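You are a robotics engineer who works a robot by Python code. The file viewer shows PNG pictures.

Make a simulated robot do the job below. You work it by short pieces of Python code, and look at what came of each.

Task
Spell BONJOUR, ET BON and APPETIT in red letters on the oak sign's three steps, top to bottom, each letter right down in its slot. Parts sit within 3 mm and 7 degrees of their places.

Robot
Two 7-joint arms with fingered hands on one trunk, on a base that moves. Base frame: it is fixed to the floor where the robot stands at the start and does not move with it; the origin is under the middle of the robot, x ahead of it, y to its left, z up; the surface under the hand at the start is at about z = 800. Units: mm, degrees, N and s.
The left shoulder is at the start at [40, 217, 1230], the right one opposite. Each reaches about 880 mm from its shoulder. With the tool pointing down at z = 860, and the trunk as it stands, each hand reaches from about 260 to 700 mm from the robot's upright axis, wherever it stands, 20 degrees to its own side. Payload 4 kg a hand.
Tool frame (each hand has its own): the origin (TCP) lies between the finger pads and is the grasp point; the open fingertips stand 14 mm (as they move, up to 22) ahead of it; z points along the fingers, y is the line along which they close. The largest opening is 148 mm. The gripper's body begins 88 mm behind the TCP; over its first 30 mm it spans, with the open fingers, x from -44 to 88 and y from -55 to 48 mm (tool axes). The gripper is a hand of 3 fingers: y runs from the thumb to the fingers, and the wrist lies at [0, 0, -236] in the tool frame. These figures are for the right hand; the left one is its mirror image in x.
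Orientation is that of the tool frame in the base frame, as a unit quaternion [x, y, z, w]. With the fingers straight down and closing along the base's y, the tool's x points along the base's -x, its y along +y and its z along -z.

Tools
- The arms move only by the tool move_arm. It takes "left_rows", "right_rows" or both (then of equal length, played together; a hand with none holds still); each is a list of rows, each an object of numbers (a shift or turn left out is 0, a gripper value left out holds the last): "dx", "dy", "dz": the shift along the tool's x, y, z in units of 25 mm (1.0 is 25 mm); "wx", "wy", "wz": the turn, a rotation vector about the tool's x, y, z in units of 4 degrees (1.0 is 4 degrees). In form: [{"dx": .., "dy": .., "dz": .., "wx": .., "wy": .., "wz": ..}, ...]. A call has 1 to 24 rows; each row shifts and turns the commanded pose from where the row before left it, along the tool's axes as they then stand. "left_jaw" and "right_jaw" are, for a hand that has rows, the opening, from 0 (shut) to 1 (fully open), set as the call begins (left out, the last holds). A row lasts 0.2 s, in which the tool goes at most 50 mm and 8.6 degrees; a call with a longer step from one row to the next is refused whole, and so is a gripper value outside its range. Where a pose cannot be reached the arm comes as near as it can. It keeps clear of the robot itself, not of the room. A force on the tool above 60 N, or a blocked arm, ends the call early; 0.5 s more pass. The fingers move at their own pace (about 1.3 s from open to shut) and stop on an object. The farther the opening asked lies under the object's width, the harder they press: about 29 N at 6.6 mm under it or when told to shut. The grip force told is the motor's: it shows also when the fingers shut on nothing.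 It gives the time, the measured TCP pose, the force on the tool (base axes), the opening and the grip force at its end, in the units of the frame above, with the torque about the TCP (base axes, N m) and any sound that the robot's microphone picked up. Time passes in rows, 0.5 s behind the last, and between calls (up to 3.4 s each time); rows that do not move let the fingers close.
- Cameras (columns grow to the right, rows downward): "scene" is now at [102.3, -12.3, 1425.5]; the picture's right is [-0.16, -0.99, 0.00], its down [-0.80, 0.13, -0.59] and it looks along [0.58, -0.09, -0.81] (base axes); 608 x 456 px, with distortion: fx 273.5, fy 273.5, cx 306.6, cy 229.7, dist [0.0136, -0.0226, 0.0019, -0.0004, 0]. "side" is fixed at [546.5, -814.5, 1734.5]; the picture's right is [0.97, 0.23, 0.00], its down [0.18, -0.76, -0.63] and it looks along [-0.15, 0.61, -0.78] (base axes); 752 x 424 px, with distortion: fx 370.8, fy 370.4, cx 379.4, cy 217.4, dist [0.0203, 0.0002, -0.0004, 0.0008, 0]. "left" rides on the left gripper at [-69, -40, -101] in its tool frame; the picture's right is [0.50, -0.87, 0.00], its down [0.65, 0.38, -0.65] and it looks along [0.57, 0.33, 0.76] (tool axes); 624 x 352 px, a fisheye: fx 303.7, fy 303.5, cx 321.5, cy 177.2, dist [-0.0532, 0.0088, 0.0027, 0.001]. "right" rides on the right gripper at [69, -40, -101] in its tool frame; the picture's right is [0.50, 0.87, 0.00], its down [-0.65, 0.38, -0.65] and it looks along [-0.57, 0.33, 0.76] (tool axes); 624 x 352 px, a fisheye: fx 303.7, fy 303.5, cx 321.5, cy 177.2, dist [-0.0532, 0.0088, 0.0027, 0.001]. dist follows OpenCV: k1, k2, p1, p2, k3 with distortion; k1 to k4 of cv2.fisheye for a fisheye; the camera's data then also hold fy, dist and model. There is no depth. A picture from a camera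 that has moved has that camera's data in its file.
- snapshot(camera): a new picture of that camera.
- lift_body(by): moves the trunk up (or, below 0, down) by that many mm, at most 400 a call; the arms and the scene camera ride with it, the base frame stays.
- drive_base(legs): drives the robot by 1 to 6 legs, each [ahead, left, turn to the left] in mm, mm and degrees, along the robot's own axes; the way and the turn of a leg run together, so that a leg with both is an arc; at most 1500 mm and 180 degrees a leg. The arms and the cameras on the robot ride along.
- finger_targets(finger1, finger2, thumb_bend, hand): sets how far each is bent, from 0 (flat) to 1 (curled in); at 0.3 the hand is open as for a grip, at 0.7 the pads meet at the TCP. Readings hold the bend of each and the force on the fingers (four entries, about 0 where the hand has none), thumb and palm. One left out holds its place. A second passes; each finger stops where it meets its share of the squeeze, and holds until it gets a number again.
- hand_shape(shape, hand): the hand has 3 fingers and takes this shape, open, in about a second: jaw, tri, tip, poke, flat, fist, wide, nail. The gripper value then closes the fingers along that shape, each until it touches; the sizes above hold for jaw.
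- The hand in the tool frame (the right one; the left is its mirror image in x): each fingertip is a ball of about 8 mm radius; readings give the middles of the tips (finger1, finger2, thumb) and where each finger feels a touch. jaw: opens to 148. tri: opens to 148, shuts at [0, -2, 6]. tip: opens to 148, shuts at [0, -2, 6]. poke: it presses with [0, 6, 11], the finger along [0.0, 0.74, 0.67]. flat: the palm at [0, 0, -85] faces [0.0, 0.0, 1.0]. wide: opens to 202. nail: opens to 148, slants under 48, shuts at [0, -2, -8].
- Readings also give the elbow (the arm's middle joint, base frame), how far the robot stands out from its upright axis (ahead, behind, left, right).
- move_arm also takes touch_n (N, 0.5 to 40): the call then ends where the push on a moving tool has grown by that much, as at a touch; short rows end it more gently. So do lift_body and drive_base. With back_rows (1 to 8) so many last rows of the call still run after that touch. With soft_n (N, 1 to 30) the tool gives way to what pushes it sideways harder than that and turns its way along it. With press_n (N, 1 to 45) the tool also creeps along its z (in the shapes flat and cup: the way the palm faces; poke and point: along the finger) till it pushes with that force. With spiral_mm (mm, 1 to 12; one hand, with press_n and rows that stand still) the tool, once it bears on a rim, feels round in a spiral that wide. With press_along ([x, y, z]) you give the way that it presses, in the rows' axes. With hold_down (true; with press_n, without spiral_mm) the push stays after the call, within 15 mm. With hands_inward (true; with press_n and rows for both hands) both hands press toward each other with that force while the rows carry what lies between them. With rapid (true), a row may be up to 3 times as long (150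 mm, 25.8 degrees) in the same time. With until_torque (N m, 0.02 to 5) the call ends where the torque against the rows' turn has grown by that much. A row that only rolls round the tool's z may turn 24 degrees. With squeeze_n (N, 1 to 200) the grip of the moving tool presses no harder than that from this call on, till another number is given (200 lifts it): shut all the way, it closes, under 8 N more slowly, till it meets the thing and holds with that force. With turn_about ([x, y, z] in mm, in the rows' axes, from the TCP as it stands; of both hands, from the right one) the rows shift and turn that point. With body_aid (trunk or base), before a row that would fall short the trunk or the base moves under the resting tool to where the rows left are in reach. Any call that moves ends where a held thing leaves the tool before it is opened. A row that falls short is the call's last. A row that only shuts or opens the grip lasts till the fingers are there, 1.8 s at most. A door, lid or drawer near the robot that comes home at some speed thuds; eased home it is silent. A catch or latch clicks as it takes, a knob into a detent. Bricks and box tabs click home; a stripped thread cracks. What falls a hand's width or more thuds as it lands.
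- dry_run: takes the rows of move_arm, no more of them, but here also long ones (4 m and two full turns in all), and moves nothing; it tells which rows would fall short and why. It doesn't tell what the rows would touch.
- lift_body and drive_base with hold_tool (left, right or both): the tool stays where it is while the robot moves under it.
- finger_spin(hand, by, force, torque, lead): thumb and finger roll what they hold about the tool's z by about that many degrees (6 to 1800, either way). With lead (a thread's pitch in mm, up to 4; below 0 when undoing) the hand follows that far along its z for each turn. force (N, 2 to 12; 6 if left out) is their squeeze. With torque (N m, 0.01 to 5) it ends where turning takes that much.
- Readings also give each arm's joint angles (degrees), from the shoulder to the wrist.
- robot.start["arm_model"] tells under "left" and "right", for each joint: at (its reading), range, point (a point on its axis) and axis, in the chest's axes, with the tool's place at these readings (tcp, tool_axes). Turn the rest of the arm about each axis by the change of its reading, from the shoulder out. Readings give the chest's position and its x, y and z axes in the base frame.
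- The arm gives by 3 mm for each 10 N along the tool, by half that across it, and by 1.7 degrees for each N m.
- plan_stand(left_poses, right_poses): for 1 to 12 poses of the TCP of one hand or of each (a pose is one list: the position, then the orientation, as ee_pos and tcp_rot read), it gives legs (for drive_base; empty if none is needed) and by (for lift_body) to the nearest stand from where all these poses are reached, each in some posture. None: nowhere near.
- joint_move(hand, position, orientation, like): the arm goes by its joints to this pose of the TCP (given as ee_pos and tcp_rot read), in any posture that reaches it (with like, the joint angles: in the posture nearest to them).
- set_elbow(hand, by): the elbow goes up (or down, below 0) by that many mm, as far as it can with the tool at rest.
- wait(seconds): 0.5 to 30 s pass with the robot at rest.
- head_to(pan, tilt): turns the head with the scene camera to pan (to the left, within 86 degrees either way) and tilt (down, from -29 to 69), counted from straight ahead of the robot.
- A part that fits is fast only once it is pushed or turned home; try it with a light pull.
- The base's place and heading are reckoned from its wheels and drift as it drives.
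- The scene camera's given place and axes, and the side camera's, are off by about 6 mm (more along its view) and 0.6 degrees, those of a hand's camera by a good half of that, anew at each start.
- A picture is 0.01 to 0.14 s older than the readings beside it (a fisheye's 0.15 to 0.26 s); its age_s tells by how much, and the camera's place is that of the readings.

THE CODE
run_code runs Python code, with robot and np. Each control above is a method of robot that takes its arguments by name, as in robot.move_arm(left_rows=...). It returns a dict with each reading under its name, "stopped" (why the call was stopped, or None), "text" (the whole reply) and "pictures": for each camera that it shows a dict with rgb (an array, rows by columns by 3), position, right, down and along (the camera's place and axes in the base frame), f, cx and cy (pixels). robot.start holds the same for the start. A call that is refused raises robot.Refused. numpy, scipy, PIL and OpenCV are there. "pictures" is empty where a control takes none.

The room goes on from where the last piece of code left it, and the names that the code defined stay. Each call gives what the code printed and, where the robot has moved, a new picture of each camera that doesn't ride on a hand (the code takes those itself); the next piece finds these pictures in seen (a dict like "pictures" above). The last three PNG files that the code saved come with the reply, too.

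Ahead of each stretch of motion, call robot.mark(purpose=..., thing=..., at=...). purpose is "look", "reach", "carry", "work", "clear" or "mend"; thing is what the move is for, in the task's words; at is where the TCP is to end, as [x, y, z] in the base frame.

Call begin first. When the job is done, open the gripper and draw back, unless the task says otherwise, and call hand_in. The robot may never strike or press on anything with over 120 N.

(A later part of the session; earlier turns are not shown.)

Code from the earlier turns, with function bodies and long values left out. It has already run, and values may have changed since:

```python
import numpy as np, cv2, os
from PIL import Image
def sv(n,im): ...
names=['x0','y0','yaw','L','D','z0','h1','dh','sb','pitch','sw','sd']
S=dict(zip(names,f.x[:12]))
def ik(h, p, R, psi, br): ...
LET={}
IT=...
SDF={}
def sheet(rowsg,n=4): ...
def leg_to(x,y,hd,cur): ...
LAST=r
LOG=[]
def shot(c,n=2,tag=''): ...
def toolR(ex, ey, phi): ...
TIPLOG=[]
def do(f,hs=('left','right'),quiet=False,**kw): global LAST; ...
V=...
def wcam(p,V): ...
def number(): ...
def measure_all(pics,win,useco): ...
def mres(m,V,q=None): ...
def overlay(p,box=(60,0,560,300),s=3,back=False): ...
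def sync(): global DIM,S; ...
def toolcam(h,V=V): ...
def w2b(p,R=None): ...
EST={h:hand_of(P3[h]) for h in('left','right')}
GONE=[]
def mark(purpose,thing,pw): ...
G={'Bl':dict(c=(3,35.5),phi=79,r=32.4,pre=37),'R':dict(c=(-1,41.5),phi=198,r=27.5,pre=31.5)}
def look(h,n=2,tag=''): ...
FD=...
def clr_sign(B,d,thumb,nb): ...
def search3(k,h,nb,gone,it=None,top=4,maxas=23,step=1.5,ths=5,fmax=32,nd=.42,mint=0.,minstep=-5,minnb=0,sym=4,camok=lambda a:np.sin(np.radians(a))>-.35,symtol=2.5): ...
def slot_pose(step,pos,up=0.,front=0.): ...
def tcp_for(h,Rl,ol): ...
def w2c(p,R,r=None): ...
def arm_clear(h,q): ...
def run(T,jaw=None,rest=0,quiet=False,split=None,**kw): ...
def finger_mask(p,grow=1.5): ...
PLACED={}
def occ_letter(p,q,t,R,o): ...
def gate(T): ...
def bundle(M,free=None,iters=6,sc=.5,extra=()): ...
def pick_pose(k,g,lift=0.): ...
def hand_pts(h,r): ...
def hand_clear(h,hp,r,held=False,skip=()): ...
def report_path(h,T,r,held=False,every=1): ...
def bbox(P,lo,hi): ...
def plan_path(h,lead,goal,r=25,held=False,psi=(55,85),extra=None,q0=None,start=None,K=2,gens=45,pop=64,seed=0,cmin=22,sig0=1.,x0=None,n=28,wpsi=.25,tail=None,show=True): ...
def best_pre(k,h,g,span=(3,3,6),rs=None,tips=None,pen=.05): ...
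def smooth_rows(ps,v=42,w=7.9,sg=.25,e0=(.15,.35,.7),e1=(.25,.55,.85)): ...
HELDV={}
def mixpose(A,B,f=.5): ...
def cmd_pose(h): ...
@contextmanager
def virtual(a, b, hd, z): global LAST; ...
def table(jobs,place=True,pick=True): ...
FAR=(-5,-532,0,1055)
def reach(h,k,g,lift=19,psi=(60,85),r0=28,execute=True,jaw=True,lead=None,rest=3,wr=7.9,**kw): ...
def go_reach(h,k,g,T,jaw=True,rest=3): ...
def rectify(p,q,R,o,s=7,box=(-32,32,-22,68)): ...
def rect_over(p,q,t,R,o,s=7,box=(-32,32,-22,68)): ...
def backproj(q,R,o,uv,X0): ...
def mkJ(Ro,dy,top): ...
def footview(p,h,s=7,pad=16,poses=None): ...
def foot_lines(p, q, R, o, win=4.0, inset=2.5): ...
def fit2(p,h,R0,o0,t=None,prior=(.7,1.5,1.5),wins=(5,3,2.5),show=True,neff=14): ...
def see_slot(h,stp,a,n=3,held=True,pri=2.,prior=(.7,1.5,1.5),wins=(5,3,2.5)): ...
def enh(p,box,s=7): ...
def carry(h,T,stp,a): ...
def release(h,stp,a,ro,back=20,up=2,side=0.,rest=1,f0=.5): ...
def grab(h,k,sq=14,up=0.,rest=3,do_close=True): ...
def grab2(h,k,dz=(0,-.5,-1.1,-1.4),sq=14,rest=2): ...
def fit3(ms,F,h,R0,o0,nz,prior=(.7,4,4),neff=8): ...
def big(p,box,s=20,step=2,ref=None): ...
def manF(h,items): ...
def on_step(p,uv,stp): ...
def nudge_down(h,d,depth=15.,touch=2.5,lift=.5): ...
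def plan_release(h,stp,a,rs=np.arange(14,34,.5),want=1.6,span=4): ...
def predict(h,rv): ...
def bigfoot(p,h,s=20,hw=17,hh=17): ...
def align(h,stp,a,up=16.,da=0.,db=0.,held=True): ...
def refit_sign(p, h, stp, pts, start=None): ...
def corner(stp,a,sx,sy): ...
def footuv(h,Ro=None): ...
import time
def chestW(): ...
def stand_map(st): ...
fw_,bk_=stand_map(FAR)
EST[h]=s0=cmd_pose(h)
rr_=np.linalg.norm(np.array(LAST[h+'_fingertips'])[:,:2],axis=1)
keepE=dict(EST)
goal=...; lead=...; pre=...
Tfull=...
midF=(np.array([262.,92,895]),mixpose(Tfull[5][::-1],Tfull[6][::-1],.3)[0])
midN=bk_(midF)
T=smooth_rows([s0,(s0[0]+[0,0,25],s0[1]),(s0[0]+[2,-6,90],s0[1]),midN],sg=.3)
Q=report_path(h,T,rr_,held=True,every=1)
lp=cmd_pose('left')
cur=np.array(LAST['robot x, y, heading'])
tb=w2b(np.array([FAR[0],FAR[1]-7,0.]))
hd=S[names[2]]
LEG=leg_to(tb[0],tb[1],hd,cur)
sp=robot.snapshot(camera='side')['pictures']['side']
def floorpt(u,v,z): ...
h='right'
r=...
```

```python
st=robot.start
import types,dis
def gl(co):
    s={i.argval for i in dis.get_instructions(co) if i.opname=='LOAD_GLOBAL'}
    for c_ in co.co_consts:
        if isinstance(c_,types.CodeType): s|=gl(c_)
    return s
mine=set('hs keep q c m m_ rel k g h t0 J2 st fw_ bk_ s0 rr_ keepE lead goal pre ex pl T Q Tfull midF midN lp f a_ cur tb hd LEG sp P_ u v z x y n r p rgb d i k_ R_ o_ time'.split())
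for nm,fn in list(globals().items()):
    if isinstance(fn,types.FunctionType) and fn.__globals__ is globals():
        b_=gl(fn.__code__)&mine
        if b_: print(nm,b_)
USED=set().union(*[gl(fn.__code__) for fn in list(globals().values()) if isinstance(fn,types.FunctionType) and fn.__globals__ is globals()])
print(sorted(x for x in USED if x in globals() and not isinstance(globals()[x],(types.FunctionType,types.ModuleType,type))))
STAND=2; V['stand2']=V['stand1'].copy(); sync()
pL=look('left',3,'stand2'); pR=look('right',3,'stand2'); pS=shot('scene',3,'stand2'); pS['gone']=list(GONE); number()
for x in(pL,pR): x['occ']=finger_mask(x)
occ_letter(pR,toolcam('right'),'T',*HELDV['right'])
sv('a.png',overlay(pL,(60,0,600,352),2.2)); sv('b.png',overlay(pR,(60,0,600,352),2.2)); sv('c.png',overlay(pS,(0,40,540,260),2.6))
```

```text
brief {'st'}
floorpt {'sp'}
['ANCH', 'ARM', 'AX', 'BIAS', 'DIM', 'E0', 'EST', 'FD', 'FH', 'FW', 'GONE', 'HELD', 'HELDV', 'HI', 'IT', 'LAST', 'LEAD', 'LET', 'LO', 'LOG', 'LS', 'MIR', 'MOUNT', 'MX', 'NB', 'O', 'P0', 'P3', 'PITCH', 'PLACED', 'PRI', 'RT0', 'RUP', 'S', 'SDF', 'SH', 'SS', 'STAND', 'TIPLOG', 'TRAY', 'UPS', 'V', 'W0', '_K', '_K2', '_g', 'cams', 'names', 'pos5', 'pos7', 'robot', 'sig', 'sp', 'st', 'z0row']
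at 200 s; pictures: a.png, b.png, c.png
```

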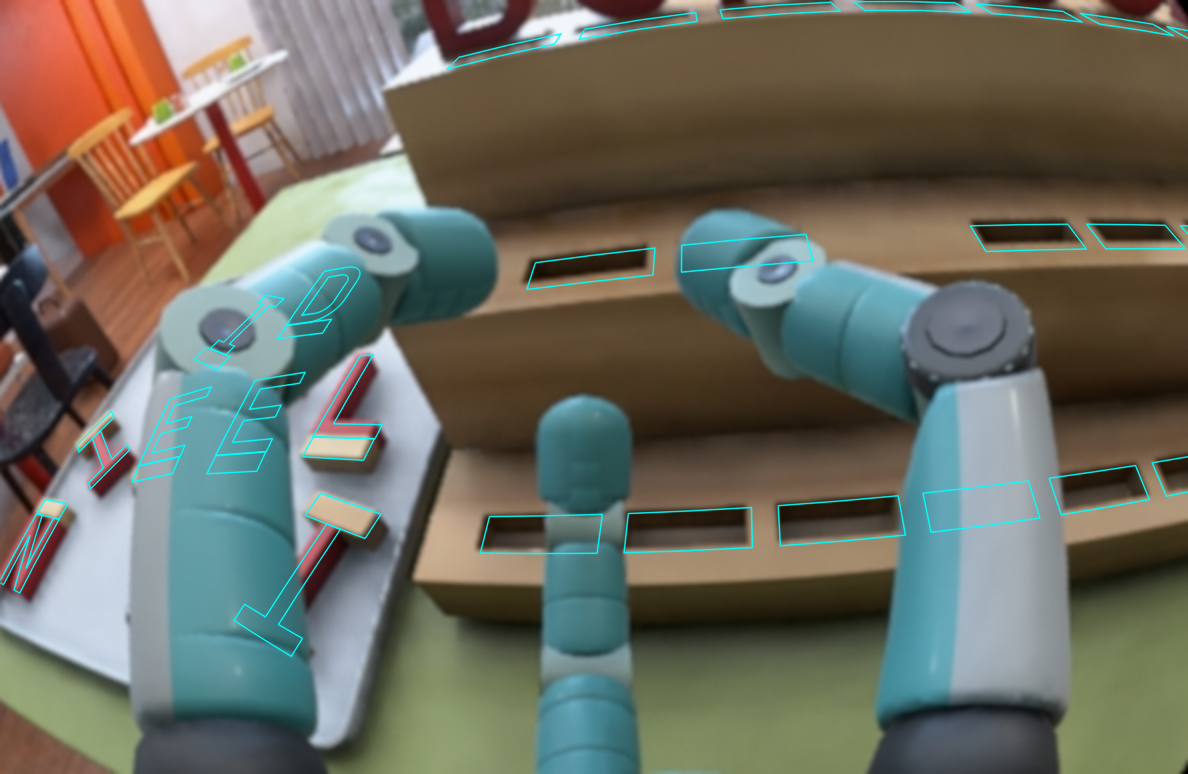

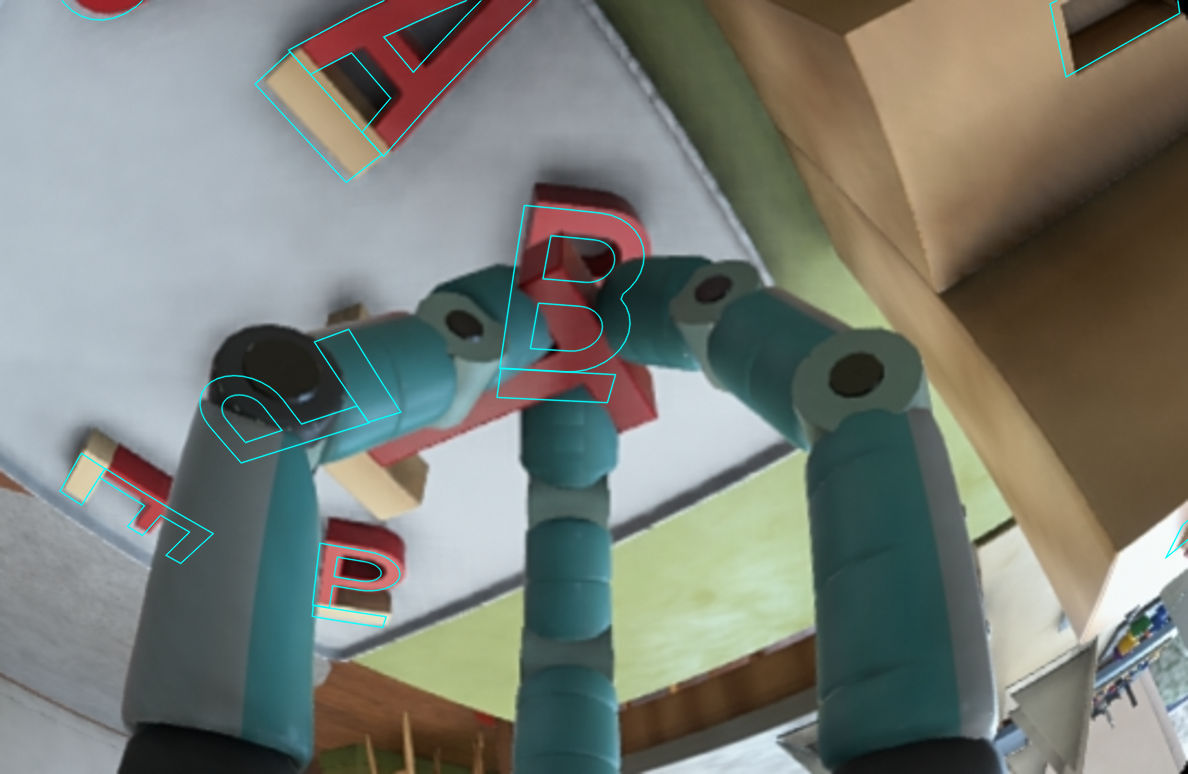

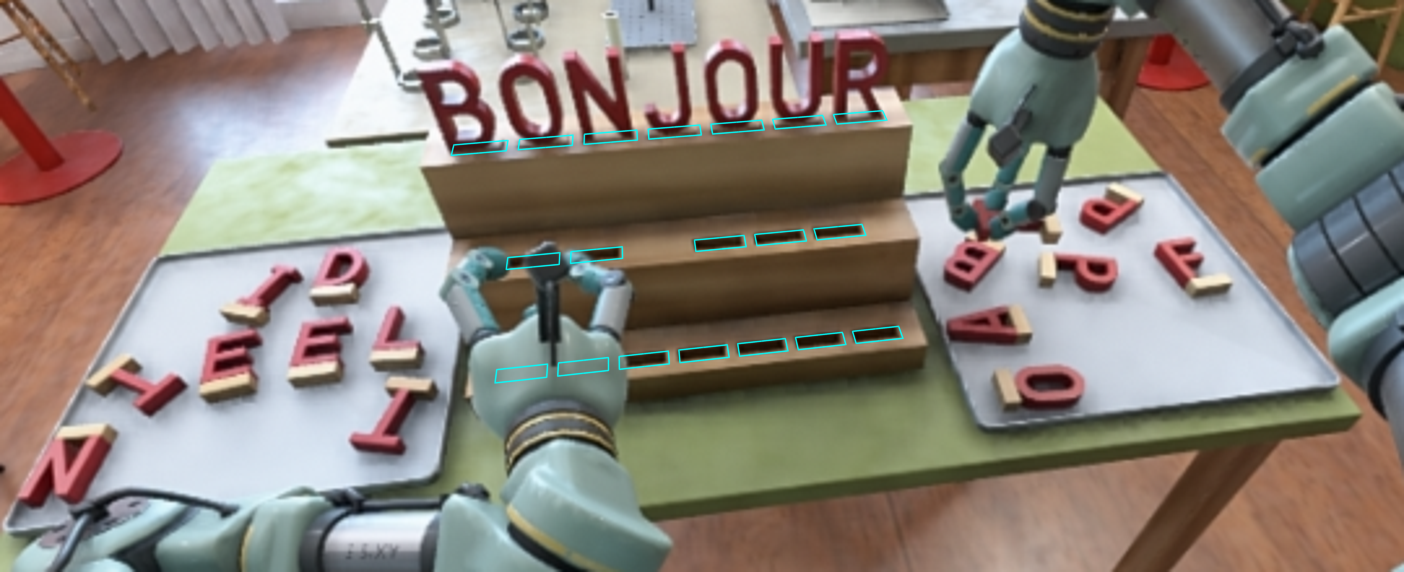

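```python
for x in (pL,pR,pS): V['pic%d'%x['id']]=np.zeros(6)
for (k_,R_,o_) in PLACED.values(): occ_letter(pL,wcam(pL,V),IT[k_][0],R_,o_)
ids=['pic%d'%x['id'] for x in(pL,pR,pS)]
for i,w in enumerate((5,3,2,1.5)):
    ms=measure_all([pL,pR,pS],w,i==0)
    if i>1: ms=[x for x in ms if x['k'] is None or np.median(np.abs(mres(x,V)))<.6]
    sd=bundle(ms,free=lambda d:d=='stand2' or d in ids,iters=4,sc=1. if w>2 else .5)
    print(V['stand2'].round(2),[(x['p']['cam'][0],x['k'],len(x['uv']),round(float(np.median(np.abs(mres(x,V)))),2)) for x in ms])
print([V[i].round(1) for i in ids],sd['stand2']); sync()
for h in('left','right'): EST[h]=cmd_pose(h)
print(chestW()[0].round(1),np.degrees(np.arctan2(-chestW()[1][0,0],chestW()[1][1,0])).round(2))
sv('a.png',overlay(pL,(60,0,600,352),2.2))
```

```text
[511.68 -24.61 -22.17] [('l', None, 307, 0.1), ('l', 'Nl', 171, 0.16), ('l', 'L', 69, 0.19), ('r', 'F', 100, 0.11), ('r', 'A', 94, 0.15), ('s', None, 529, 0.13)]
[511.74 -24.48 -22.18] [('l', None, 302, 0.11), ('l', 'Nl', 157, 0.13), ('l', 'T1', 108, 0.26), ('l', 'L', 131, 0.14), ('r', None, 18, 0.24), ('r', 'Pf', 67, 0.18), ('r', 'Br', 66, 0.47), ('r', 'F', 103, 0.11), ('r', 'A', 97, 0.22), ('s', None, 553, 0.13)]
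[511.7  -24.49 -22.18] [('l', None, 302, 0.11), ('l', 'Nl', 155, 0.13), ('l', 'T1', 106, 0.28), ('l', 'L', 131, 0.15), ('r', None, 19, 0.23), ('r', 'Pf', 67, 0.18), ('r', 'Br', 67, 0.5), ('r', 'F', 103, 0.1), ('r', 'A', 97, 0.22), ('s', None, 553, 0.13)]
[511.7  -24.5  -22.18] [('l', None, 302, 0.11), ('l', 'Nl', 155, 0.13), ('l', 'T1', 106, 0.28), ('l', 'L', 131, 0.15), ('r', None, 19, 0.24), ('r', 'Pf', 67, 0.19), ('r', 'Br', 64, 0.5), ('r', 'F', 103, 0.1), ('r', 'A', 97, 0.22), ('s', None, 554, 0.13)]
[array([ 0.3,  1. ,  2.3, -0.1, -0.1,  0. ]), array([-0.4,  0.2, -0.1,  0. , -0. , -0. ]), array([ 0.1,  0.3, -0.6, -0. , -0.1,  0. ])] [0.57 0.59 0.09]
[  -5.1 -529.9 1057.4] -0.23
at 200 s; pictures: scene, side, a.png
```

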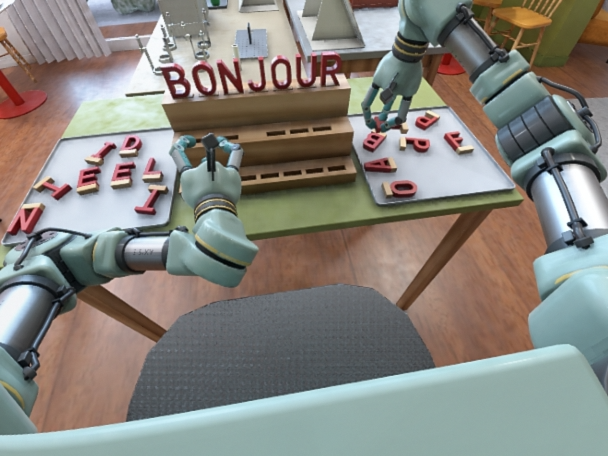

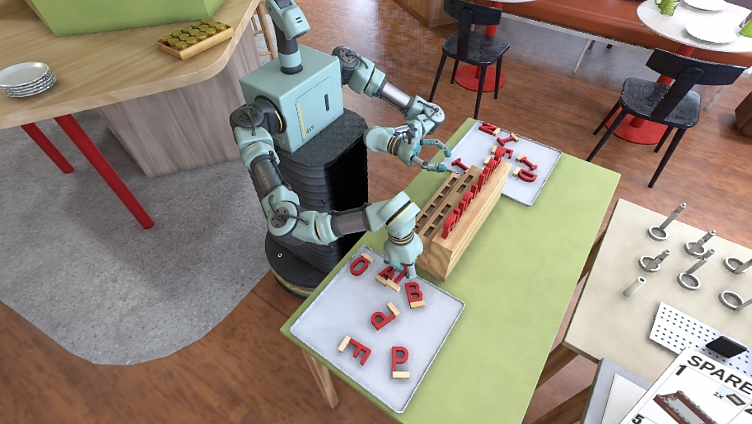

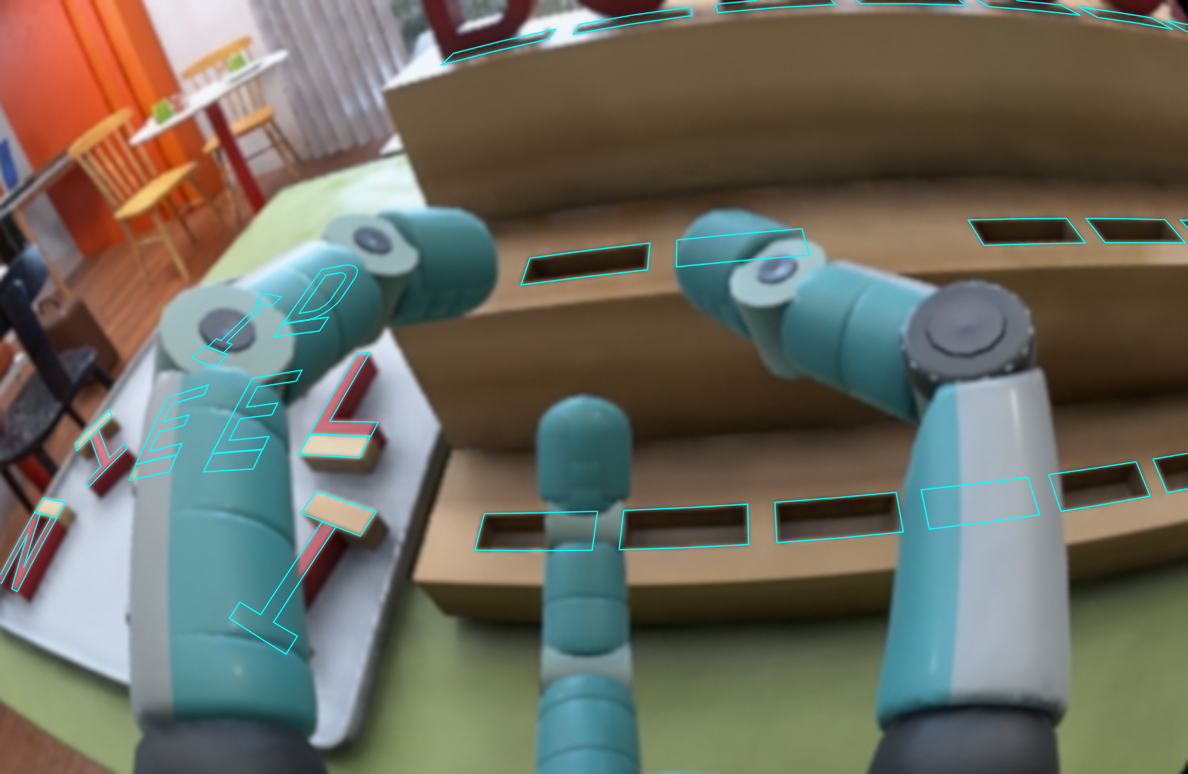

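```python
gsE2=search3('E2','left',(None,None),GONE); gsE1=search3('E1','left',(None,None),GONE+['E2'])
for gs in(gsE2,gsE1):
    for x in gs: print(x['k'],x['c'],x['phi'],x['r'].round(1),'clr %.1f stp %.1f nb %.1f f0 %.1f fw %.1f cost %.1f'%(x['clr'],x['stp'],x['sc'],x['f0'],x['fw'],x['cost']),x['dl'])
sv('a.png',sheet([gsE2,gsE1]))
```

```text
E2 [-3. 39.] 85.0 [29.2 27.5 29.7] clr 2.9 stp 1.8 nb 30.0 f0 9.3 fw 11.6 cost 0.2 [7. 7. 7.]
E2 [-1.5 39. ] 325.0 [28.2 29.2 29.1] clr 3.5 stp 6.1 nb 30.0 f0 10.9 fw 11.9 cost 0.4 [7. 7. 7.]
E2 [ 6. 36.] 80.0 [32.6 36.1 20.4] clr 2.9 stp 1.5 nb 30.0 f0 8.3 fw 10.6 cost 4.9 [5. 5. 7.]
E2 [-9.  40.5] 330.0 [35.4 27.6 21.8] clr 4.0 stp 7.0 nb 30.0 f0 9.4 fw 12.1 cost 5.2 [6. 5. 5.]
E1 [-3. 42.] 80.0 [26.5 26.5 31.5] clr 1.7 stp 0.4 nb 30.0 f0 2.0 fw 10.1 cost 7.6 [2. 2. 7.]
E1 [-10.5  43.5] 325.0 [38.4 24.7 19.2] clr 1.9 stp 4.8 nb 30.0 f0 3.8 fw 10.4 cost 7.7 [7. 3. 3.]
E1 [-12.  45.] 85.0 [23.2 17.5 40.5] clr 2.5 stp 1.6 nb 30.0 f0 6.6 fw 10.8 cost 7.8 [5. 3. 7.]
E1 [13.5 40.5] 295.0 [19.4 25.3 41.6] clr 1.1 stp 2.5 nb 30.0 f0 3.7 fw 11.7 cost 11.1 [2. 6. 5.]
at 200 s; pictures: a.png
```

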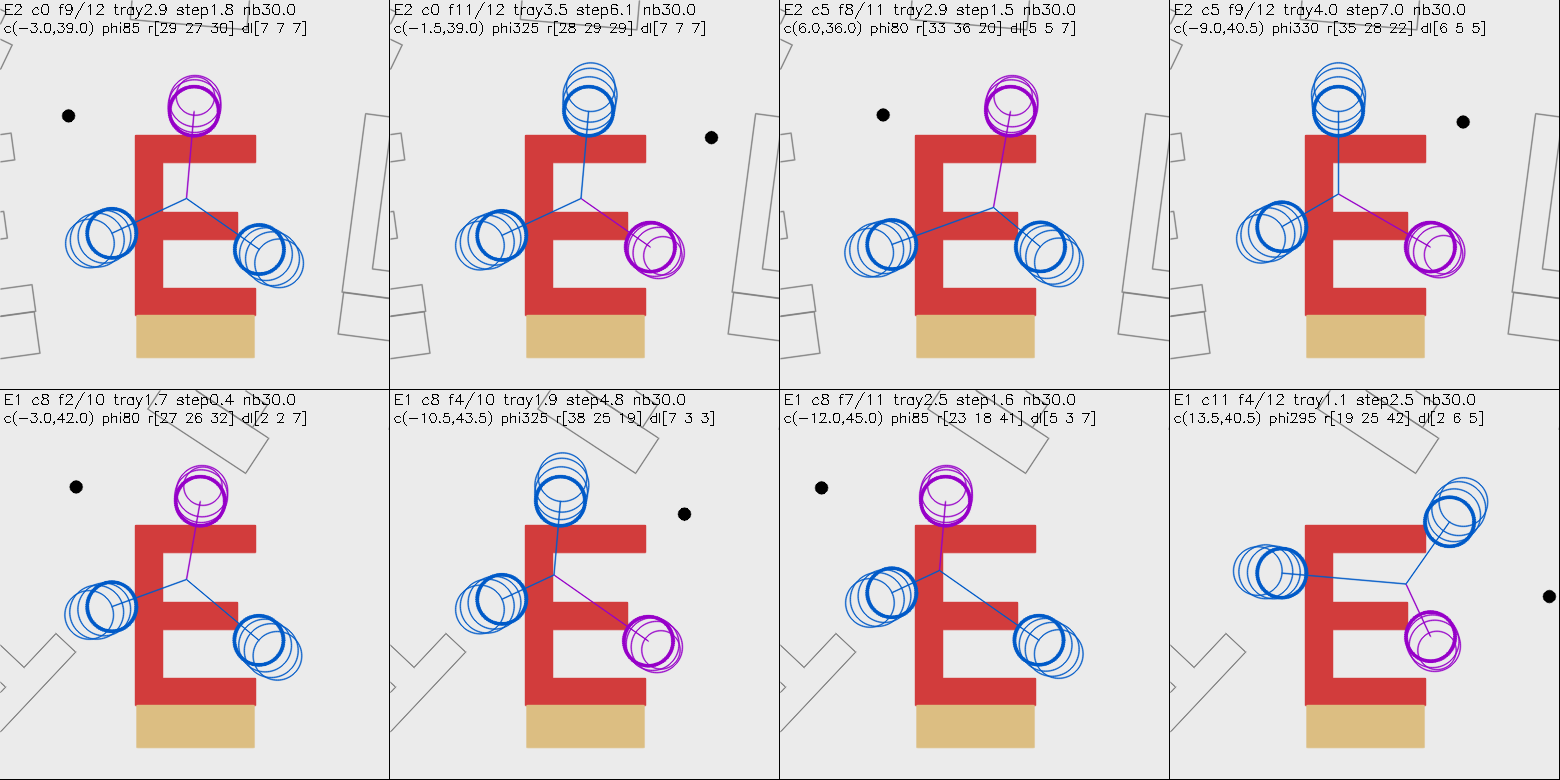

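```python
h='left'; k='E2'
table([('left','E2',(-1.5,39),325,1,-2.5),('left','E2',(-3,39),85,1,-2.5),('left','E1',(-1.5,39),325,0,0)])
g=G[k]=dict(c=(-1.5,39),phi=325,r=29,pre=35.5)
for x in best_pre(k,h,g,span=(1.5,1.5,2),rs=(33,34,35,36,37)): print(x)
T=reach(h,k,g,lift=20,psi=(45,80),r0=28,execute=False)
```

```text
l E2 325 (1, -2.5) | pick psi 15-120 q4 45 q7 117..96 | place psi 15-120 q4 124 q7 101..-139 | back psi 15-120 
  l E2 85 (1, -2.5) | pick psi 15-120 q4 45 q7 -122..-143 | place psi 15-120 q4 124 q7 -138..-19 | back psi 15-120 
  l E1 325 (0, 0) | pick psi 15-120 q4 35 q7 106..93 | place psi 30-115 q4 117 q7 137..-110 | back psi 35-95 q
(np.float64(4.742666666666667), (np.float64(-1.5), np.float64(39.0)), np.float64(327.0), 35, array([4.5, 4.6, 4.7]))
(np.float64(4.673666666666667), (np.float64(-1.0), np.float64(38.0)), np.float64(327.0), 36, array([4.5, 5. , 4.6]))
(np.float64(4.6466666666666665), (np.float64(-0.5), np.float64(38.0)), np.float64(327.0), 36, array([4.5, 4.5, 5. ]))
(np.float64(4.623666666666667), (np.float64(-2.0), np.float64(39.0)), np.float64(327.0), 35, array([4.6, 5.1, 4.4]))
cost 46.8 {'rows': 38.1, 'len': 4.6, 'joints': 3.9, 'bend': 0.2} psi 66 extra -1 q [  84   30  -64   46  116 -129  117] x [-32 -55   6  -7  47 -26 -32 -25 -35   7   7  10   6  -8  -2   1   1   1]
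0 [-124   -9  930] z [-0.16  0.99 -0.06] [  60   26  -84  137   39 -155 -108] psi 72 arm (17, 51) hand (51.8, 'sign') err 0
3 [-217   -7  905] z [-0.23  0.96 -0.15] [  57   41  -80  141   35 -141  -94] psi 77 arm (36, 57) hand (32.5, 'sign') err 0
6 [-276   13  890] z [-0.28  0.91 -0.3 ] [  56   49  -70  137   41 -129  -82] psi 76 arm (88, 52) hand (32.1, 'T1') err 0
9 [-309   34  880] z [-0.32  0.83 -0.46] [  55   49  -59  130   54 -126  -69] psi 71 arm (139, 58) hand (34.1, 'T1') err 0
12 [-327   50  876] z [-0.35  0.72 -0.6 ] [  55   46  -51  122   68 -132  -51] psi 64 arm (132, 68) hand (41.9, 'E2') err 1
15 [-335   61  877] z [-0.37  0.6  -0.71] [  58   42  -47  114   82 -141  -28] psi 59 arm (125, 79) hand (36.6, 'E2') err 1
18 [-339   67  879] z [-0.38  0.49 -0.79] [  64   40  -48  106   94 -148   -2] psi 59 arm (125, 79) hand (35.9, 'E2') err 1
21 [-342   72  881] z [-0.37  0.38 -0.84] [  70   39  -53   98  102 -149   22] psi 62 arm (130, 81) hand (36.4, 'E2') err 1
24 [-344   76  879] z [-0.35  0.29 -0.89] [  74   39  -58   91  107 -147   43] psi 65 arm (134, 84) hand (37.3, 'E2') err 1
27 [-346   80  875] z [-0.31  0.21 -0.93] [  78   38  -61   84  111 -144   62] psi 67 arm (136, 79) hand (36.4, 'E2') err 1
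30 [-348   86  869] z [-0.26  0.14 -0.96] [  80   37  -63   76  113 -140   79] psi 68 arm (137, 75) hand (34.0, 'E2') err 1
33 [-348   94  862] z [-0.18  0.08 -0.98] [  82   35  -64   67  114 -136   94] psi 69 arm (136, 78) hand (27.8, 'E2') err 1
36 [-346  105  855] z [-0.08  0.03 -1.  ] [  83   33  -65   57  116 -131  108] psi 68 arm (133, 87) hand (22.3, 'E2') err 1
39 [-343  115  845] z [-0.  0. -1.] [  84   30  -65   47  116 -127  116] psi 68 arm (129, 77) hand (15.6, 'E2') err 1
40 [-343  115  837] z [ 0. -0. -1.] [  83   30  -65   47  115 -126  116] psi 68 arm (128, 69) hand (7.9, 'E2') err 1
min hand clearance 10.8 rows 41 min margin [86. 49. 63.  3. 48.  9. 56.]
at 200 s; pictures: scene, side
```

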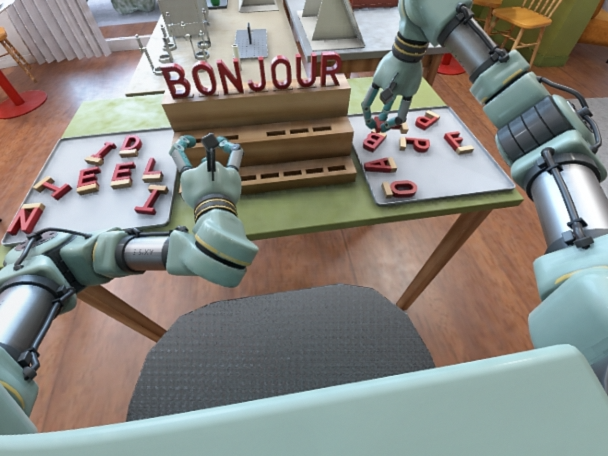

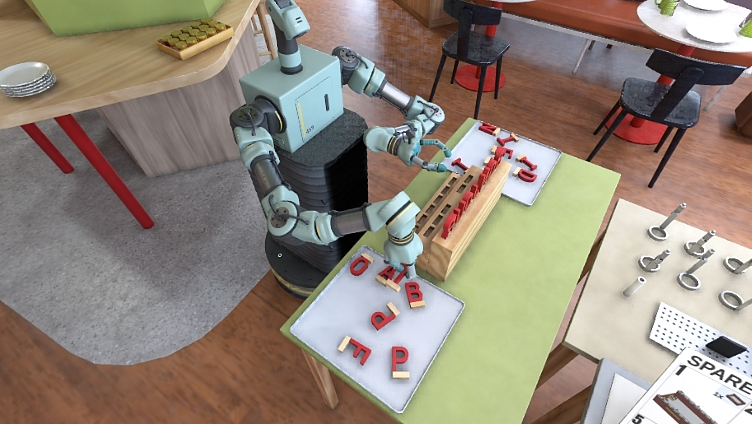

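```python
def contact_r(t,c,phi,r0=40,rad=8):
    out=[]
    for i in range(3):
        d=np.array([np.cos(np.radians(phi+120*i)),np.sin(np.radians(phi+120*i))]); rs=np.arange(np.broadcast_to(r0,3)[i],5,-.1); v=SDF[t](np.array(c)+rs[:,None]*d); j=np.argmax(v<rad); B=np.array(c)+rs[j]*d
        out.append((round(float(rs[j]),1),B.round(1).tolist(),round(float(clr_sign((B+1.5*d)[None],d,i==0,(None,None))[0][0]),1)))
    return out
for c_,ph in[((-3,39),85),((-3,38.5),87),((-3,38),88),((-3,39),88),((-2,38.5),86)]: print(c_,ph,contact_r('E',c_,ph,35))
g=G[k]=dict(c=(-3,38.5),phi=87,r=29,pre=35)
for x in best_pre(k,h,g,span=(1,1,2),rs=(33,34,35,36,37)): print(x)
T=reach(h,k,g,lift=20,psi=(45,80),r0=28,execute=False)
```

```text
(-3, 39) 85 [(29.2, [-0.5, 68.1], 61.4), (27.4, [-27.8, 27.4], 9.8), (29.6, [21.2, 22.0], 1.8)]
(-3, 38.5) 87 [(29.6, [-1.5, 68.1], 61.4), (27.9, [-27.9, 25.8], 7.7), (29.2, [21.5, 22.6], 2.9)]
(-3, 38) 88 [(30.1, [-1.9, 68.1], 61.4), (28.2, [-27.9, 24.8], 6.4), (28.9, [21.5, 22.7], 3.3)]
(-3, 39) 88 [(29.1, [-2.0, 68.1], 61.4), (28.2, [-27.9, 25.8], 7.4), (29.2, [21.8, 23.5], 4.1)]
(-2, 38.5) 86 [(29.6, [0.1, 68.0], 61.3), (28.8, [-27.9, 25.9], 8.0), (28.4, [21.5, 22.6], 2.7)]
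(np.float64(5.556666666666667), (np.float64(-3.0), np.float64(39.5)), np.float64(89.0), 35, array([5.5, 5.3, 6.2]))
(np.float64(5.467666666666666), (np.float64(-3.0), np.float64(39.0)), np.float64(89.0), 35, array([5.4, 5.2, 5.7]))
(np.float64(5.256), (np.float64(-2.0), np.float64(39.5)), np.float64(87.0), 36, array([5.6, 5. , 7.2]))
(np.float64(5.2476666666666665), (np.float64(-2.5), np.float64(38.5)), np.float64(89.0), 35, array([5. , 5.1, 5.2]))
cost 19.7 {'rows': 13.3, 'len': 4.4, 'joints': 2.0, 'bend': 0.1} psi 49 extra 0 q [  79   26  -45   46  108 -141 -116] x [-22 -46  22  -1   9   7 -13 -29 -12   1  -2   1 -10   6   7  -3  -2   1]
0 [-124   -7  930] z [-0.17  0.98 -0.09] [  59   26  -81  137   42 -156 -110] psi 70 arm (21, 49) hand (51.7, 'sign') err 0
3 [-227   -6  895] z [-0.26  0.89 -0.38] [  52   38  -61  140   61 -151 -106] psi 65 arm (67, 67) hand (38.8, 'sign') err 0
6 [-296   46  875] z [-0.32  0.68 -0.66] [  58   41  -50  121   79 -141 -109] psi 61 arm (122, 65) hand (25.7, 'T1') err 1
9 [-325   88  866] z [-0.25  0.4  -0.88] [  66   37  -46   95   95 -140 -111] psi 56 arm (121, 69) hand (24.6, 'E2') err 1
12 [-339  108  859] z [-0.08  0.12 -0.99] [  74   31  -46   65  108 -142 -112] psi 52 arm (120, 85) hand (25.4, 'E2') err 1
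15 [-344  115  837] z [ 0. -0. -1.] [  77   26  -44   47  106 -139 -118] psi 49 arm (114, 69) hand (7.7, 'E2') err 1
min hand clearance 10.8 rows 16 min margin [92. 49. 66.  4. 55.  8. 54.]
at 200 s; pictures: scene, side
```

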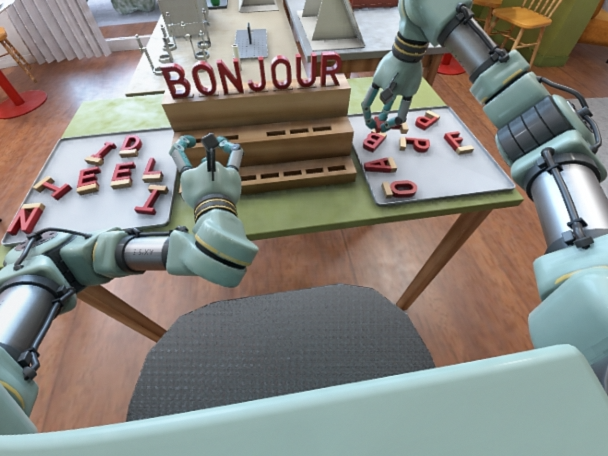

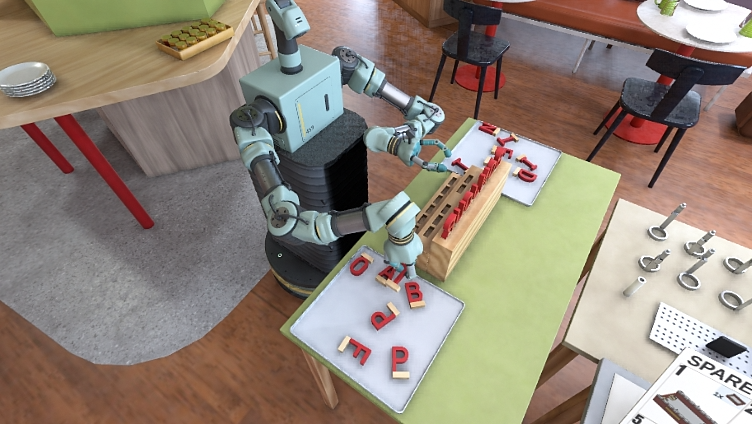

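```python
for x in LOG:
    if x.get('held'):
        k_,R_,o_=x['held']; ph=np.degrees(np.arctan2(*(np.array([0,-1,0])@R_)[[1,0]]))
        print(x['id'],x['tag'],k_,'t',x['t'],'TCP',(-o_@R_).round(1),'phi %.1f'%ph,'tips',((x['tips']-o_)@R_).round(1).tolist())
print(LET['E'])
```

```text
Traceback (most recent call last):
  File "code192", line 3, in <module>
    k_,R_,o_=x['held']; ph=np.degrees(np.arctan2(*(np.array([0,-1,0])@R_)[[1,0]]))
    ^^^^^^^^
ValueError: too many values to unpack (expected 3)
at 200 s; pictures: none, as the robot has not moved
```

```python
for x in LOG:
    if x.get('held'):
        k_,R_,o_=x['held'][:3]; ph=np.degrees(np.arctan2(*(np.array([0,-1,0])@R_)[[1,0]]))
        print(x['id'],x['tag'],k_,'t',x['t'],'TCP',(-o_@R_).round(1),'phi %.1f'%ph,'tips',((x['tips']-o_)@R_).round(1).tolist())
print(LET['E'])
```

```text
23 preB Bl t 37.9 TCP [-1.7 46.4  4.8] phi 83.3 tips [[-25.2, 36.5, 0.5], [18.0, 33.3, 0.8], [1.4, 66.9, 3.2]]
24 preB2 Bl t 38.7 TCP [-1.5 46.3  4.4] phi 83.3 tips [[-24.9, 36.4, -0.1], [18.2, 33.2, 0.6], [1.7, 66.7, 2.8]]
25 inB Bl t 42.2 TCP [-2.1 45.7  4.6] phi 83.3 tips [[-24.0, 36.8, 0.7], [18.1, 33.3, 0.5], [1.0, 67.9, 0.0]]
30 held R t 52.9 TCP [-3.  42.1  3.1] phi -166.3 tips [[3.7, 66.4, -1.9], [15.0, 23.9, -2.1], [-26.4, 36.5, -1.4]]
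31  R t 58.5 TCP [-3.4 42.   3.2] phi -166.4 tips [[4.7, 65.7, -1.8], [14.6, 23.7, -1.9], [-26.9, 36.3, -1.0]]
32  R t 61.3 TCP [-2.6 40.7  1. ] phi -165.8 tips [[5.4, 64.7, -2.9], [16.9, 23.1, -4.4], [-24.5, 35.3, -5.1]]
36 grab U U t 72.2 TCP [-11.   44.8   3.5] phi -179.1 tips [[-5.7, 50.7, -1.0], [-6.2, 39.8, -1.3], [-26.6, 44.1, -1.1]]
37 slot U t 78.6 TCP [-9.9 42.7  1.7] phi -179.3 tips [[-4.6, 48.6, -2.9], [-4.9, 37.6, -1.7], [-25.6, 42.0, -3.0]]
38 slot U t 80.6 TCP [-10.7  44.5   3.8] phi -179.0 tips [[-5.5, 50.4, -0.8], [-5.8, 39.4, 0.2], [-26.4, 43.8, -0.6]]
40 slot U t 82.2 TCP [-10.2  43.7   3.5] phi -179.7 tips [[-6.5, 49.7, -1.0], [-4.9, 39.5, -0.7], [-25.9, 43.1, -1.1]]
42 slot U t 83.4 TCP [-9.4 42.1  1.7] phi 177.7 tips [[-5.5, 48.0, -2.8], [-4.8, 36.5, -2.5], [-25.1, 42.2, -2.8]]
43 slot U t 86.2 TCP [-9.5 42.5  2.4] phi 177.5 tips [[-5.6, 48.4, -2.0], [-5.1, 38.0, -2.2], [-25.3, 42.7, -2.0]]
46  Nr t 96.1 TCP [-16.1  37.9  10.2] phi 119.9 tips [[34.3, 38.0, 4.5], [-27.4, 19.1, 5.3], [-27.5, 57.1, 5.9]]
47 grab Nr Nr t 99.0 TCP [-19.6  37.   -0.8] phi 122.3 tips [[24.8, 38.3, -3.7], [-25.4, 33.1, -2.6], [-24.9, 45.2, -4.3]]
48 slot Nr t 105.8 TCP [-19.6  37.1   0.6] phi 121.0 tips [[24.2, 38.1, -3.8], [-25.4, 33.4, -1.3], [-24.7, 46.4, -3.5]]
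49 slot Nr t 106.9 TCP [-19.6  37.2  -0.4] phi 121.9 tips [[24.5, 37.8, -3.0], [-25.3, 33.4, -2.4], [-24.8, 46.4, -5.0]]
50 slot Nr t 109.6 TCP [-19.6  37.1   0.1] phi 121.5 tips [[24.5, 37.9, -2.8], [-25.4, 33.4, -1.8], [-24.8, 46.4, -4.2]]
53 grab J J t 123.8 TCP [19.6 43.1  3.8] phi 58.7 tips [[3.1, 44.0, -2.3], [25.0, 36.4, -1.9], [27.4, 55.4, -1.5]]
54 grab J J t 125.2 TCP [19.2 48.6  8.2] phi 57.7 tips [[3.3, 49.2, 2.6], [23.3, 44.9, 3.0], [23.0, 56.7, 4.0]]
55 slot J t 130.8 TCP [19.8 41.   1.1] phi 56.8 tips [[5.1, 43.4, -3.6], [23.5, 37.1, -4.2], [23.4, 48.9, -3.5]]
57 slot J t 131.7 TCP [19.2 42.   3.1] phi 56.9 tips [[4.9, 44.3, -2.6], [23.2, 38.1, -1.9], [23.1, 49.9, -1.2]]
58 slot J t 134.3 TCP [19.1 42.1  3.3] phi 57.0 tips [[4.9, 44.4, -2.5], [23.2, 38.2, -1.8], [23.1, 50.0, -1.0]]
61 grab On On t 144.1 TCP [ 1.9 58.6  3.9] phi 31.6 tips [[-3.4, 65.6, 0.7], [0.8, 45.0, -0.6], [10.4, 64.0, -0.2]]
62 grab On On t 146.8 TCP [ 3.2 59.4  1.9] phi 27.0 tips [[-1.9, 65.9, -1.9], [1.5, 45.5, -3.9], [11.2, 63.0, -2.9]]
63 slot On t 152.7 TCP [ 4.4 60.7  1.5] phi 22.1 tips [[-0.3, 66.5, -3.2], [1.2, 45.2, -2.2], [11.5, 63.5, -2.7]]
64 slot On t 154.4 TCP [ 5.1 60.   1.8] phi 21.5 tips [[-0.2, 66.0, -2.6], [2.0, 45.6, -2.7], [12.3, 62.8, -2.3]]
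66 slot On t 156.0 TCP [ 4.4 60.1  2.2] phi 22.7 tips [[-1.0, 66.0, -2.4], [1.7, 45.6, -2.4], [11.6, 63.0, -1.8]]
67 slot On t 157.8 TCP [ 4.5 60.2  2.2] phi 23.0 tips [[-1.0, 66.1, -2.3], [1.8, 45.7, -2.3], [11.6, 63.2, -1.8]]
69 slot On t 161.1 TCP [ 4.5 60.2  2.2] phi 23.0 tips [[-1.0, 66.1, -2.3], [1.8, 45.7, -2.3], [11.6, 63.2, -1.8]]
72 grab Of Of t 173.3 TCP [ 2.2 58.8  2.1] phi 29.6 tips [[-2.3, 66.1, -1.3], [1.4, 44.8, -4.0], [11.2, 64.0, -2.3]]
73 slot Of t 180.0 TCP [ 4.4 60.7  1.9] phi 22.2 tips [[-2.6, 65.9, -1.5], [2.3, 45.2, -3.6], [11.6, 63.7, -2.4]]
75 slot Of t 181.8 TCP [ 5.  60.9  1.5] phi 18.3 tips [[-1.7, 66.5, -1.8], [2.0, 46.4, -2.5], [12.2, 63.4, -3.1]]
77 slot Of t 185.6 TCP [ 5.7 61.   1.9] phi 16.4 tips [[-0.8, 66.8, -1.4], [2.2, 46.6, -2.2], [13.0, 63.2, -2.7]]
81 grab Tr Tr t 193.7 TCP [-1.2 51.3  2. ] phi -148.8 tips [[-2.0, 64.8, -3.5], [9.1, 45.1, -2.5], [-11.5, 45.4, -3.3]]
[[(-20, 0), (20, 0), (20, 9), (-11, 9), (-11, 25.5), (14, 25.5), (14, 34.5), (-11, 34.5), (-11, 51), (20, 51), (20, 60), (-20, 60)]]
at 200 s; pictures: none, as the robot has not moved
```

```python
for hh in('left','right'):
    print(hh); last=None
    for x in TIPLOG:
        if x[0]==hh and max(x[4])>3:
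            s_=(np.linalg.norm(np.array(x[2])[:,:2],axis=1).round(1).tolist(),np.array(x[4])[[0,1,4]].tolist())
            if last is None or np.abs(np.array(s_[0])-last[0]).max()>.3 or np.abs(np.array(s_[1])-last[1]).max()>1.5: print('  ',s_); last=s_
        elif x[0]==hh and last is not None: print('  --'); last=None
```

```text
left
   ([24.7, 25.9, 21.6], [8.4, 10.3, 4.9])
   ([24.1, 25.9, 21.2], [7.8, 9.7, 2.5])
   ([25.7, 24.0, 21.6], [9.5, 11.2, 0.4])
   ([24.7, 24.0, 20.0], [8.9, 9.9, 1.5])
   ([25.6, 23.7, 19.4], [12.2, 13.6, 4.4])
   ([25.6, 23.7, 21.1], [9.7, 11.2, 0.7])
   ([25.6, 23.7, 20.6], [12.1, 13.7, 3.6])
   ([23.7, 23.8, 20.8], [12.1, 14.2, 3.9])
   ([23.7, 23.8, 22.3], [8.9, 12.4, 1.0])
  --
   ([16.6, 8.6, 14.5], [1.3, 6.0, 0.2])
   ([15.5, 5.9, 8.8], [13.6, 13.5, 11.8])
   ([14.1, 5.9, 8.8], [13.2, 0.1, 0.0])
  --
   ([8.8, 13.6, 10.1], [7.5, 11.5, 5.4])
  --
   ([8.4, 13.9, 8.8], [10.7, 14.2, 10.9])
   ([7.5, 15.5, 7.9], [11.6, 17.4, 9.4])
   ([8.1, 14.5, 7.9], [10.7, 17.2, 9.6])
  --
   ([8.6, 14.0, 10.5], [12.2, 20.9, 10.2])
   ([8.6, 15.4, 8.0], [9.2, 17.4, 8.4])
   ([8.6, 14.5, 8.0], [9.4, 18.0, 8.3])
   ([8.6, 14.5, 7.2], [9.6, 17.8, 7.9])
  --
right
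   ([25.2, 25.7, 24.1], [10.7, 12.6, 12.6])
   ([25.0, 26.4, 22.8], [12.5, 14.0, 10.9])
  --
   ([8.1, 7.0, 15.4], [0.1, 13.9, 14.1])
   ([8.1, 7.2, 15.4], [0.0, 0.1, 13.8])
   ([7.3, 6.9, 15.4], [0.1, 0.0, 13.8])
   ([7.3, 7.4, 15.4], [0.0, 0.0, 13.5])
   ([7.3, 6.5, 15.4], [0.1, 0.1, 13.6])
  --
   ([44.2, 7.0, 9.9], [13.8, 10.2, 9.6])
   ([43.6, 7.0, 10.7], [15.5, 13.8, 7.2])
   ([51.9, 18.6, 18.5], [0.0, 8.3, 0.0])
  --
   ([13.6, 12.0, 11.8], [13.1, 11.9, 13.6])
   ([13.6, 12.0, 10.9], [13.0, 12.8, 13.5])
   ([13.6, 12.0, 11.6], [12.9, 12.0, 13.1])
at 200 s; pictures: none, as the robot has not moved
```

```python
from scipy.optimize import minimize
def settle(t,c,phi,pre,rho=8.,off=2.,k_=8.,F=13.,verbose=False):
    # frictionless closing; returns TCP and phi in the letter frame at the end, tip radii, forces
    x=np.array([c[0],c[1],phi*np.pi/180*25]); pre=np.broadcast_to(pre,3).astype(float)
    def balls(x,r): a=x[2]/25+np.radians([0,120,240]); return x[:2]+(r+off)[:,None]*np.c_[np.cos(a),np.sin(a)]
    pen=lambda x,r:np.maximum(rho-SDF[t](balls(x,r)),0)
    r=pre.copy()
    if pen(x,r).max()>0: return None
    for it in range(400):
        fr=(pen(x,r)<=0)&(r>5)
        if not fr.any(): break
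        r[fr]-=.15
    for it in range(250):
        f=k_*pen(x,r)
        if np.sort(f)[1]>F*.9 or f.max()>1.6*F or r.max()<=5: break
        r=np.maximum(r-.12*(f<F),5)
        for j in range(25):
            E=lambda y:.5*(pen(y,r)**2).sum(); g_=np.array([(E(x+e)-E(x-e))/.1 for e in np.eye(3)*.05]); x=x-.35*g_
            if np.abs(g_).max()<.004: break
    return x[:2],np.degrees(x[2]/25),r,k_*pen(x,r)
def step_clear(h,c,phi,r3,n=2.,seat=1.2):
    # r3 in the order thumb, +120, +240
    R=toolR(np.array([1.,0,0]),np.array([0,1.,0]),phi); d=[(R@FD[h][i])[:2] for i in range(3)]; ang=[int(round(((np.degrees(np.arctan2(v[1],v[0]))-phi)%360)/120))%3 for v in d]
    P,rr=hand_pts(h,np.array([r3[a] for a in ang])); X=np.array([*c,n])+P[:39]@R.T
    return float((bbox(X,[-300,-200,-60],[300,-seat,13.7])-rr[:39]).min())
t0=time.time()
for c_,ph,pre_ in[((-3,38.5),87,35),((6,36),80,(38,41,27)),((6,34),76,(39,39,24)),((8,34),80,(39,42,22)),((8,32),82,(41,42,21)),((10,31),84,(42,44,19)),((3,36),78,(37,37,28))]:
    o=settle('E',c_,ph,pre_); print(c_,ph,None if o is None else (o[0].round(1),round(o[1],1),o[2].round(1),o[3].round(1),round(step_clear('left',o[0],o[1],o[2]),1)))
print('B',settle('B',(3.2,35.7),81.5,37),'R',settle('R',(0,41.7),194,30),'O',settle('O',(0.2,56.6),30,18.3)); print(time.time()-t0)
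print('N release',step_clear('right',(-19.6,37.1),121.5,(18.5,18.6,52),0),step_clear('right',(-19.6,37.1),121.5,(10.7,7,44),0))
```

```text
(-3, 38.5) 87 (array([-2. , 42.4]), np.float64(61.0), array([25.6, 23.9, 25.3]), array([12.5,  0. , 12.3]), -1.8)
(6, 36) 80 (array([ 6.2, 37.5]), np.float64(79.7), array([29.1, 32.5, 16.9]), array([ 0.5, 12.5, 12.5]), 7.3)
(6, 34) 76 (array([ 5.8, 34.7]), np.float64(75.7), array([31.3, 31.5, 16.4]), array([ 9.1, 12.1, 15.1]), 3.2)
(8, 34) 80 (array([ 8.7, 35.8]), np.float64(76.8), array([31. , 34.6, 14.1]), array([ 1.4, 12.6, 12.7]), 6.3)
(8, 32) 82 (array([ 9.4, 33.8]), np.float64(75.4), array([32.8, 35. , 13. ]), array([ 4.8, 12.4, 13.3]), 4.5)
(10, 31) 84 (array([-6.8, 24. ]), np.float64(74.2), array([15.7, 19.8,  5. ]), array([11.8,  0. , 11.8]), 0.0)
(3, 36) 78 (array([ 3.1, 36.8]), np.float64(75.9), array([29. , 28.7, 19.8]), array([ 9.8, 11.8, 15.3]), 3.0)
B (array([-1.33, 46.12]), np.float64(88.74458328217612), array([25.12, 26.62, 25.06]), array([ 0.  , 11.83, 14.44])) R (array([ 0.42, 42.11]), np.float64(187.22529581876293), array([25.02, 23.22, 23.07]), array([12.1 , 14.05, 11.31])) O (array([ 0.05, 57.75]), np.float64(29.74364281959449), array([10.74, 11.04, 10.38]), array([11.92,  9.8 , 19.56]))
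4.864478349685669
N release -2.6119162627645798 7.072688794848922
at 200 s; pictures: none, as the robot has not moved
```

```python
ERR=[(0,0,0),(1.2,0,0),(-1.2,0,0),(0,1.2,0),(0,-1.2,0),(.8,.8,1),(-.8,-.8,-1)]
def tolerant(t,h,c,phi,pre):
    o=[settle(t,(c[0]+e[0],c[1]+e[1]),phi+e[2],pre) for e in ERR]
    if any(x is None for x in o): return None
    return dict(fmin=min(x[3].min() for x in o),slide=max(np.linalg.norm(x[0]-c-e[:2]) for x,e in zip(o,np.array(ERR))),rot=max(abs(x[1]-phi-e[2]) for x,e in zip(o,ERR)),stp=min(step_clear(h,x[0],x[1],x[2]) for x in o),r=o[0][2].round(1),end=(o[0][0].round(1),round(o[0][1],1)))
t0=time.time()
for c_,ph in[((3,36),78),((4,35),77),((5,35),76),((6,34),76),((6,33),78),((4,35),80),((4,36),75),((5,34),79),((7,33),76),((3,37),75),((2,37),77)]:
    cr=[x[0] for x in contact_r('E',c_,ph,(45,45,30))]; o=tolerant('E','left',np.array(c_),ph,np.array(cr)+3)
    print(c_,ph,cr,{k_:(round(v,1) if np.isscalar(v) else v) for k_,v in o.items()} if o else None)
print(time.time()-t0)
```

```text
(3, 36) 78 [32.8, 32.4, 23.2] None
(4, 35) 77 [33.9, 33.3, 30.0] {'fmin': np.float64(0.0), 'slide': np.float64(10.3), 'rot': np.float64(16.5), 'stp': -2.0, 'r': array([26.6, 26. , 23.3]), 'end': (array([ 0.5, 39.1]), np.float64(75.7))}
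(5, 35) 76 [34.1, 34.2, 21.1] None
(6, 34) 76 [35.1, 35.2, 19.7] None
(6, 33) 78 [35.8, 35.6, 19.0] None
(4, 35) 80 [33.6, 33.9, 21.8] {'fmin': np.float64(2.8), 'slide': np.float64(1.5), 'rot': np.float64(5.4), 'stp': 1.3, 'r': array([29.9, 30.2, 18.3]), 'end': (array([ 4.6, 36. ]), np.float64(76.3))}
(4, 36) 75 [33.2, 33.0, 30.0] None
(5, 34) 79 [34.7, 34.7, 20.4] None
(7, 33) 76 [36.1, 36.3, 18.3] None
(3, 37) 75 [32.1, 31.9, 30.0] None
(2, 37) 77 [31.9, 31.2, 24.6] None
11.149117946624756
at 200 s; pictures: none, as the robot has not moved
```

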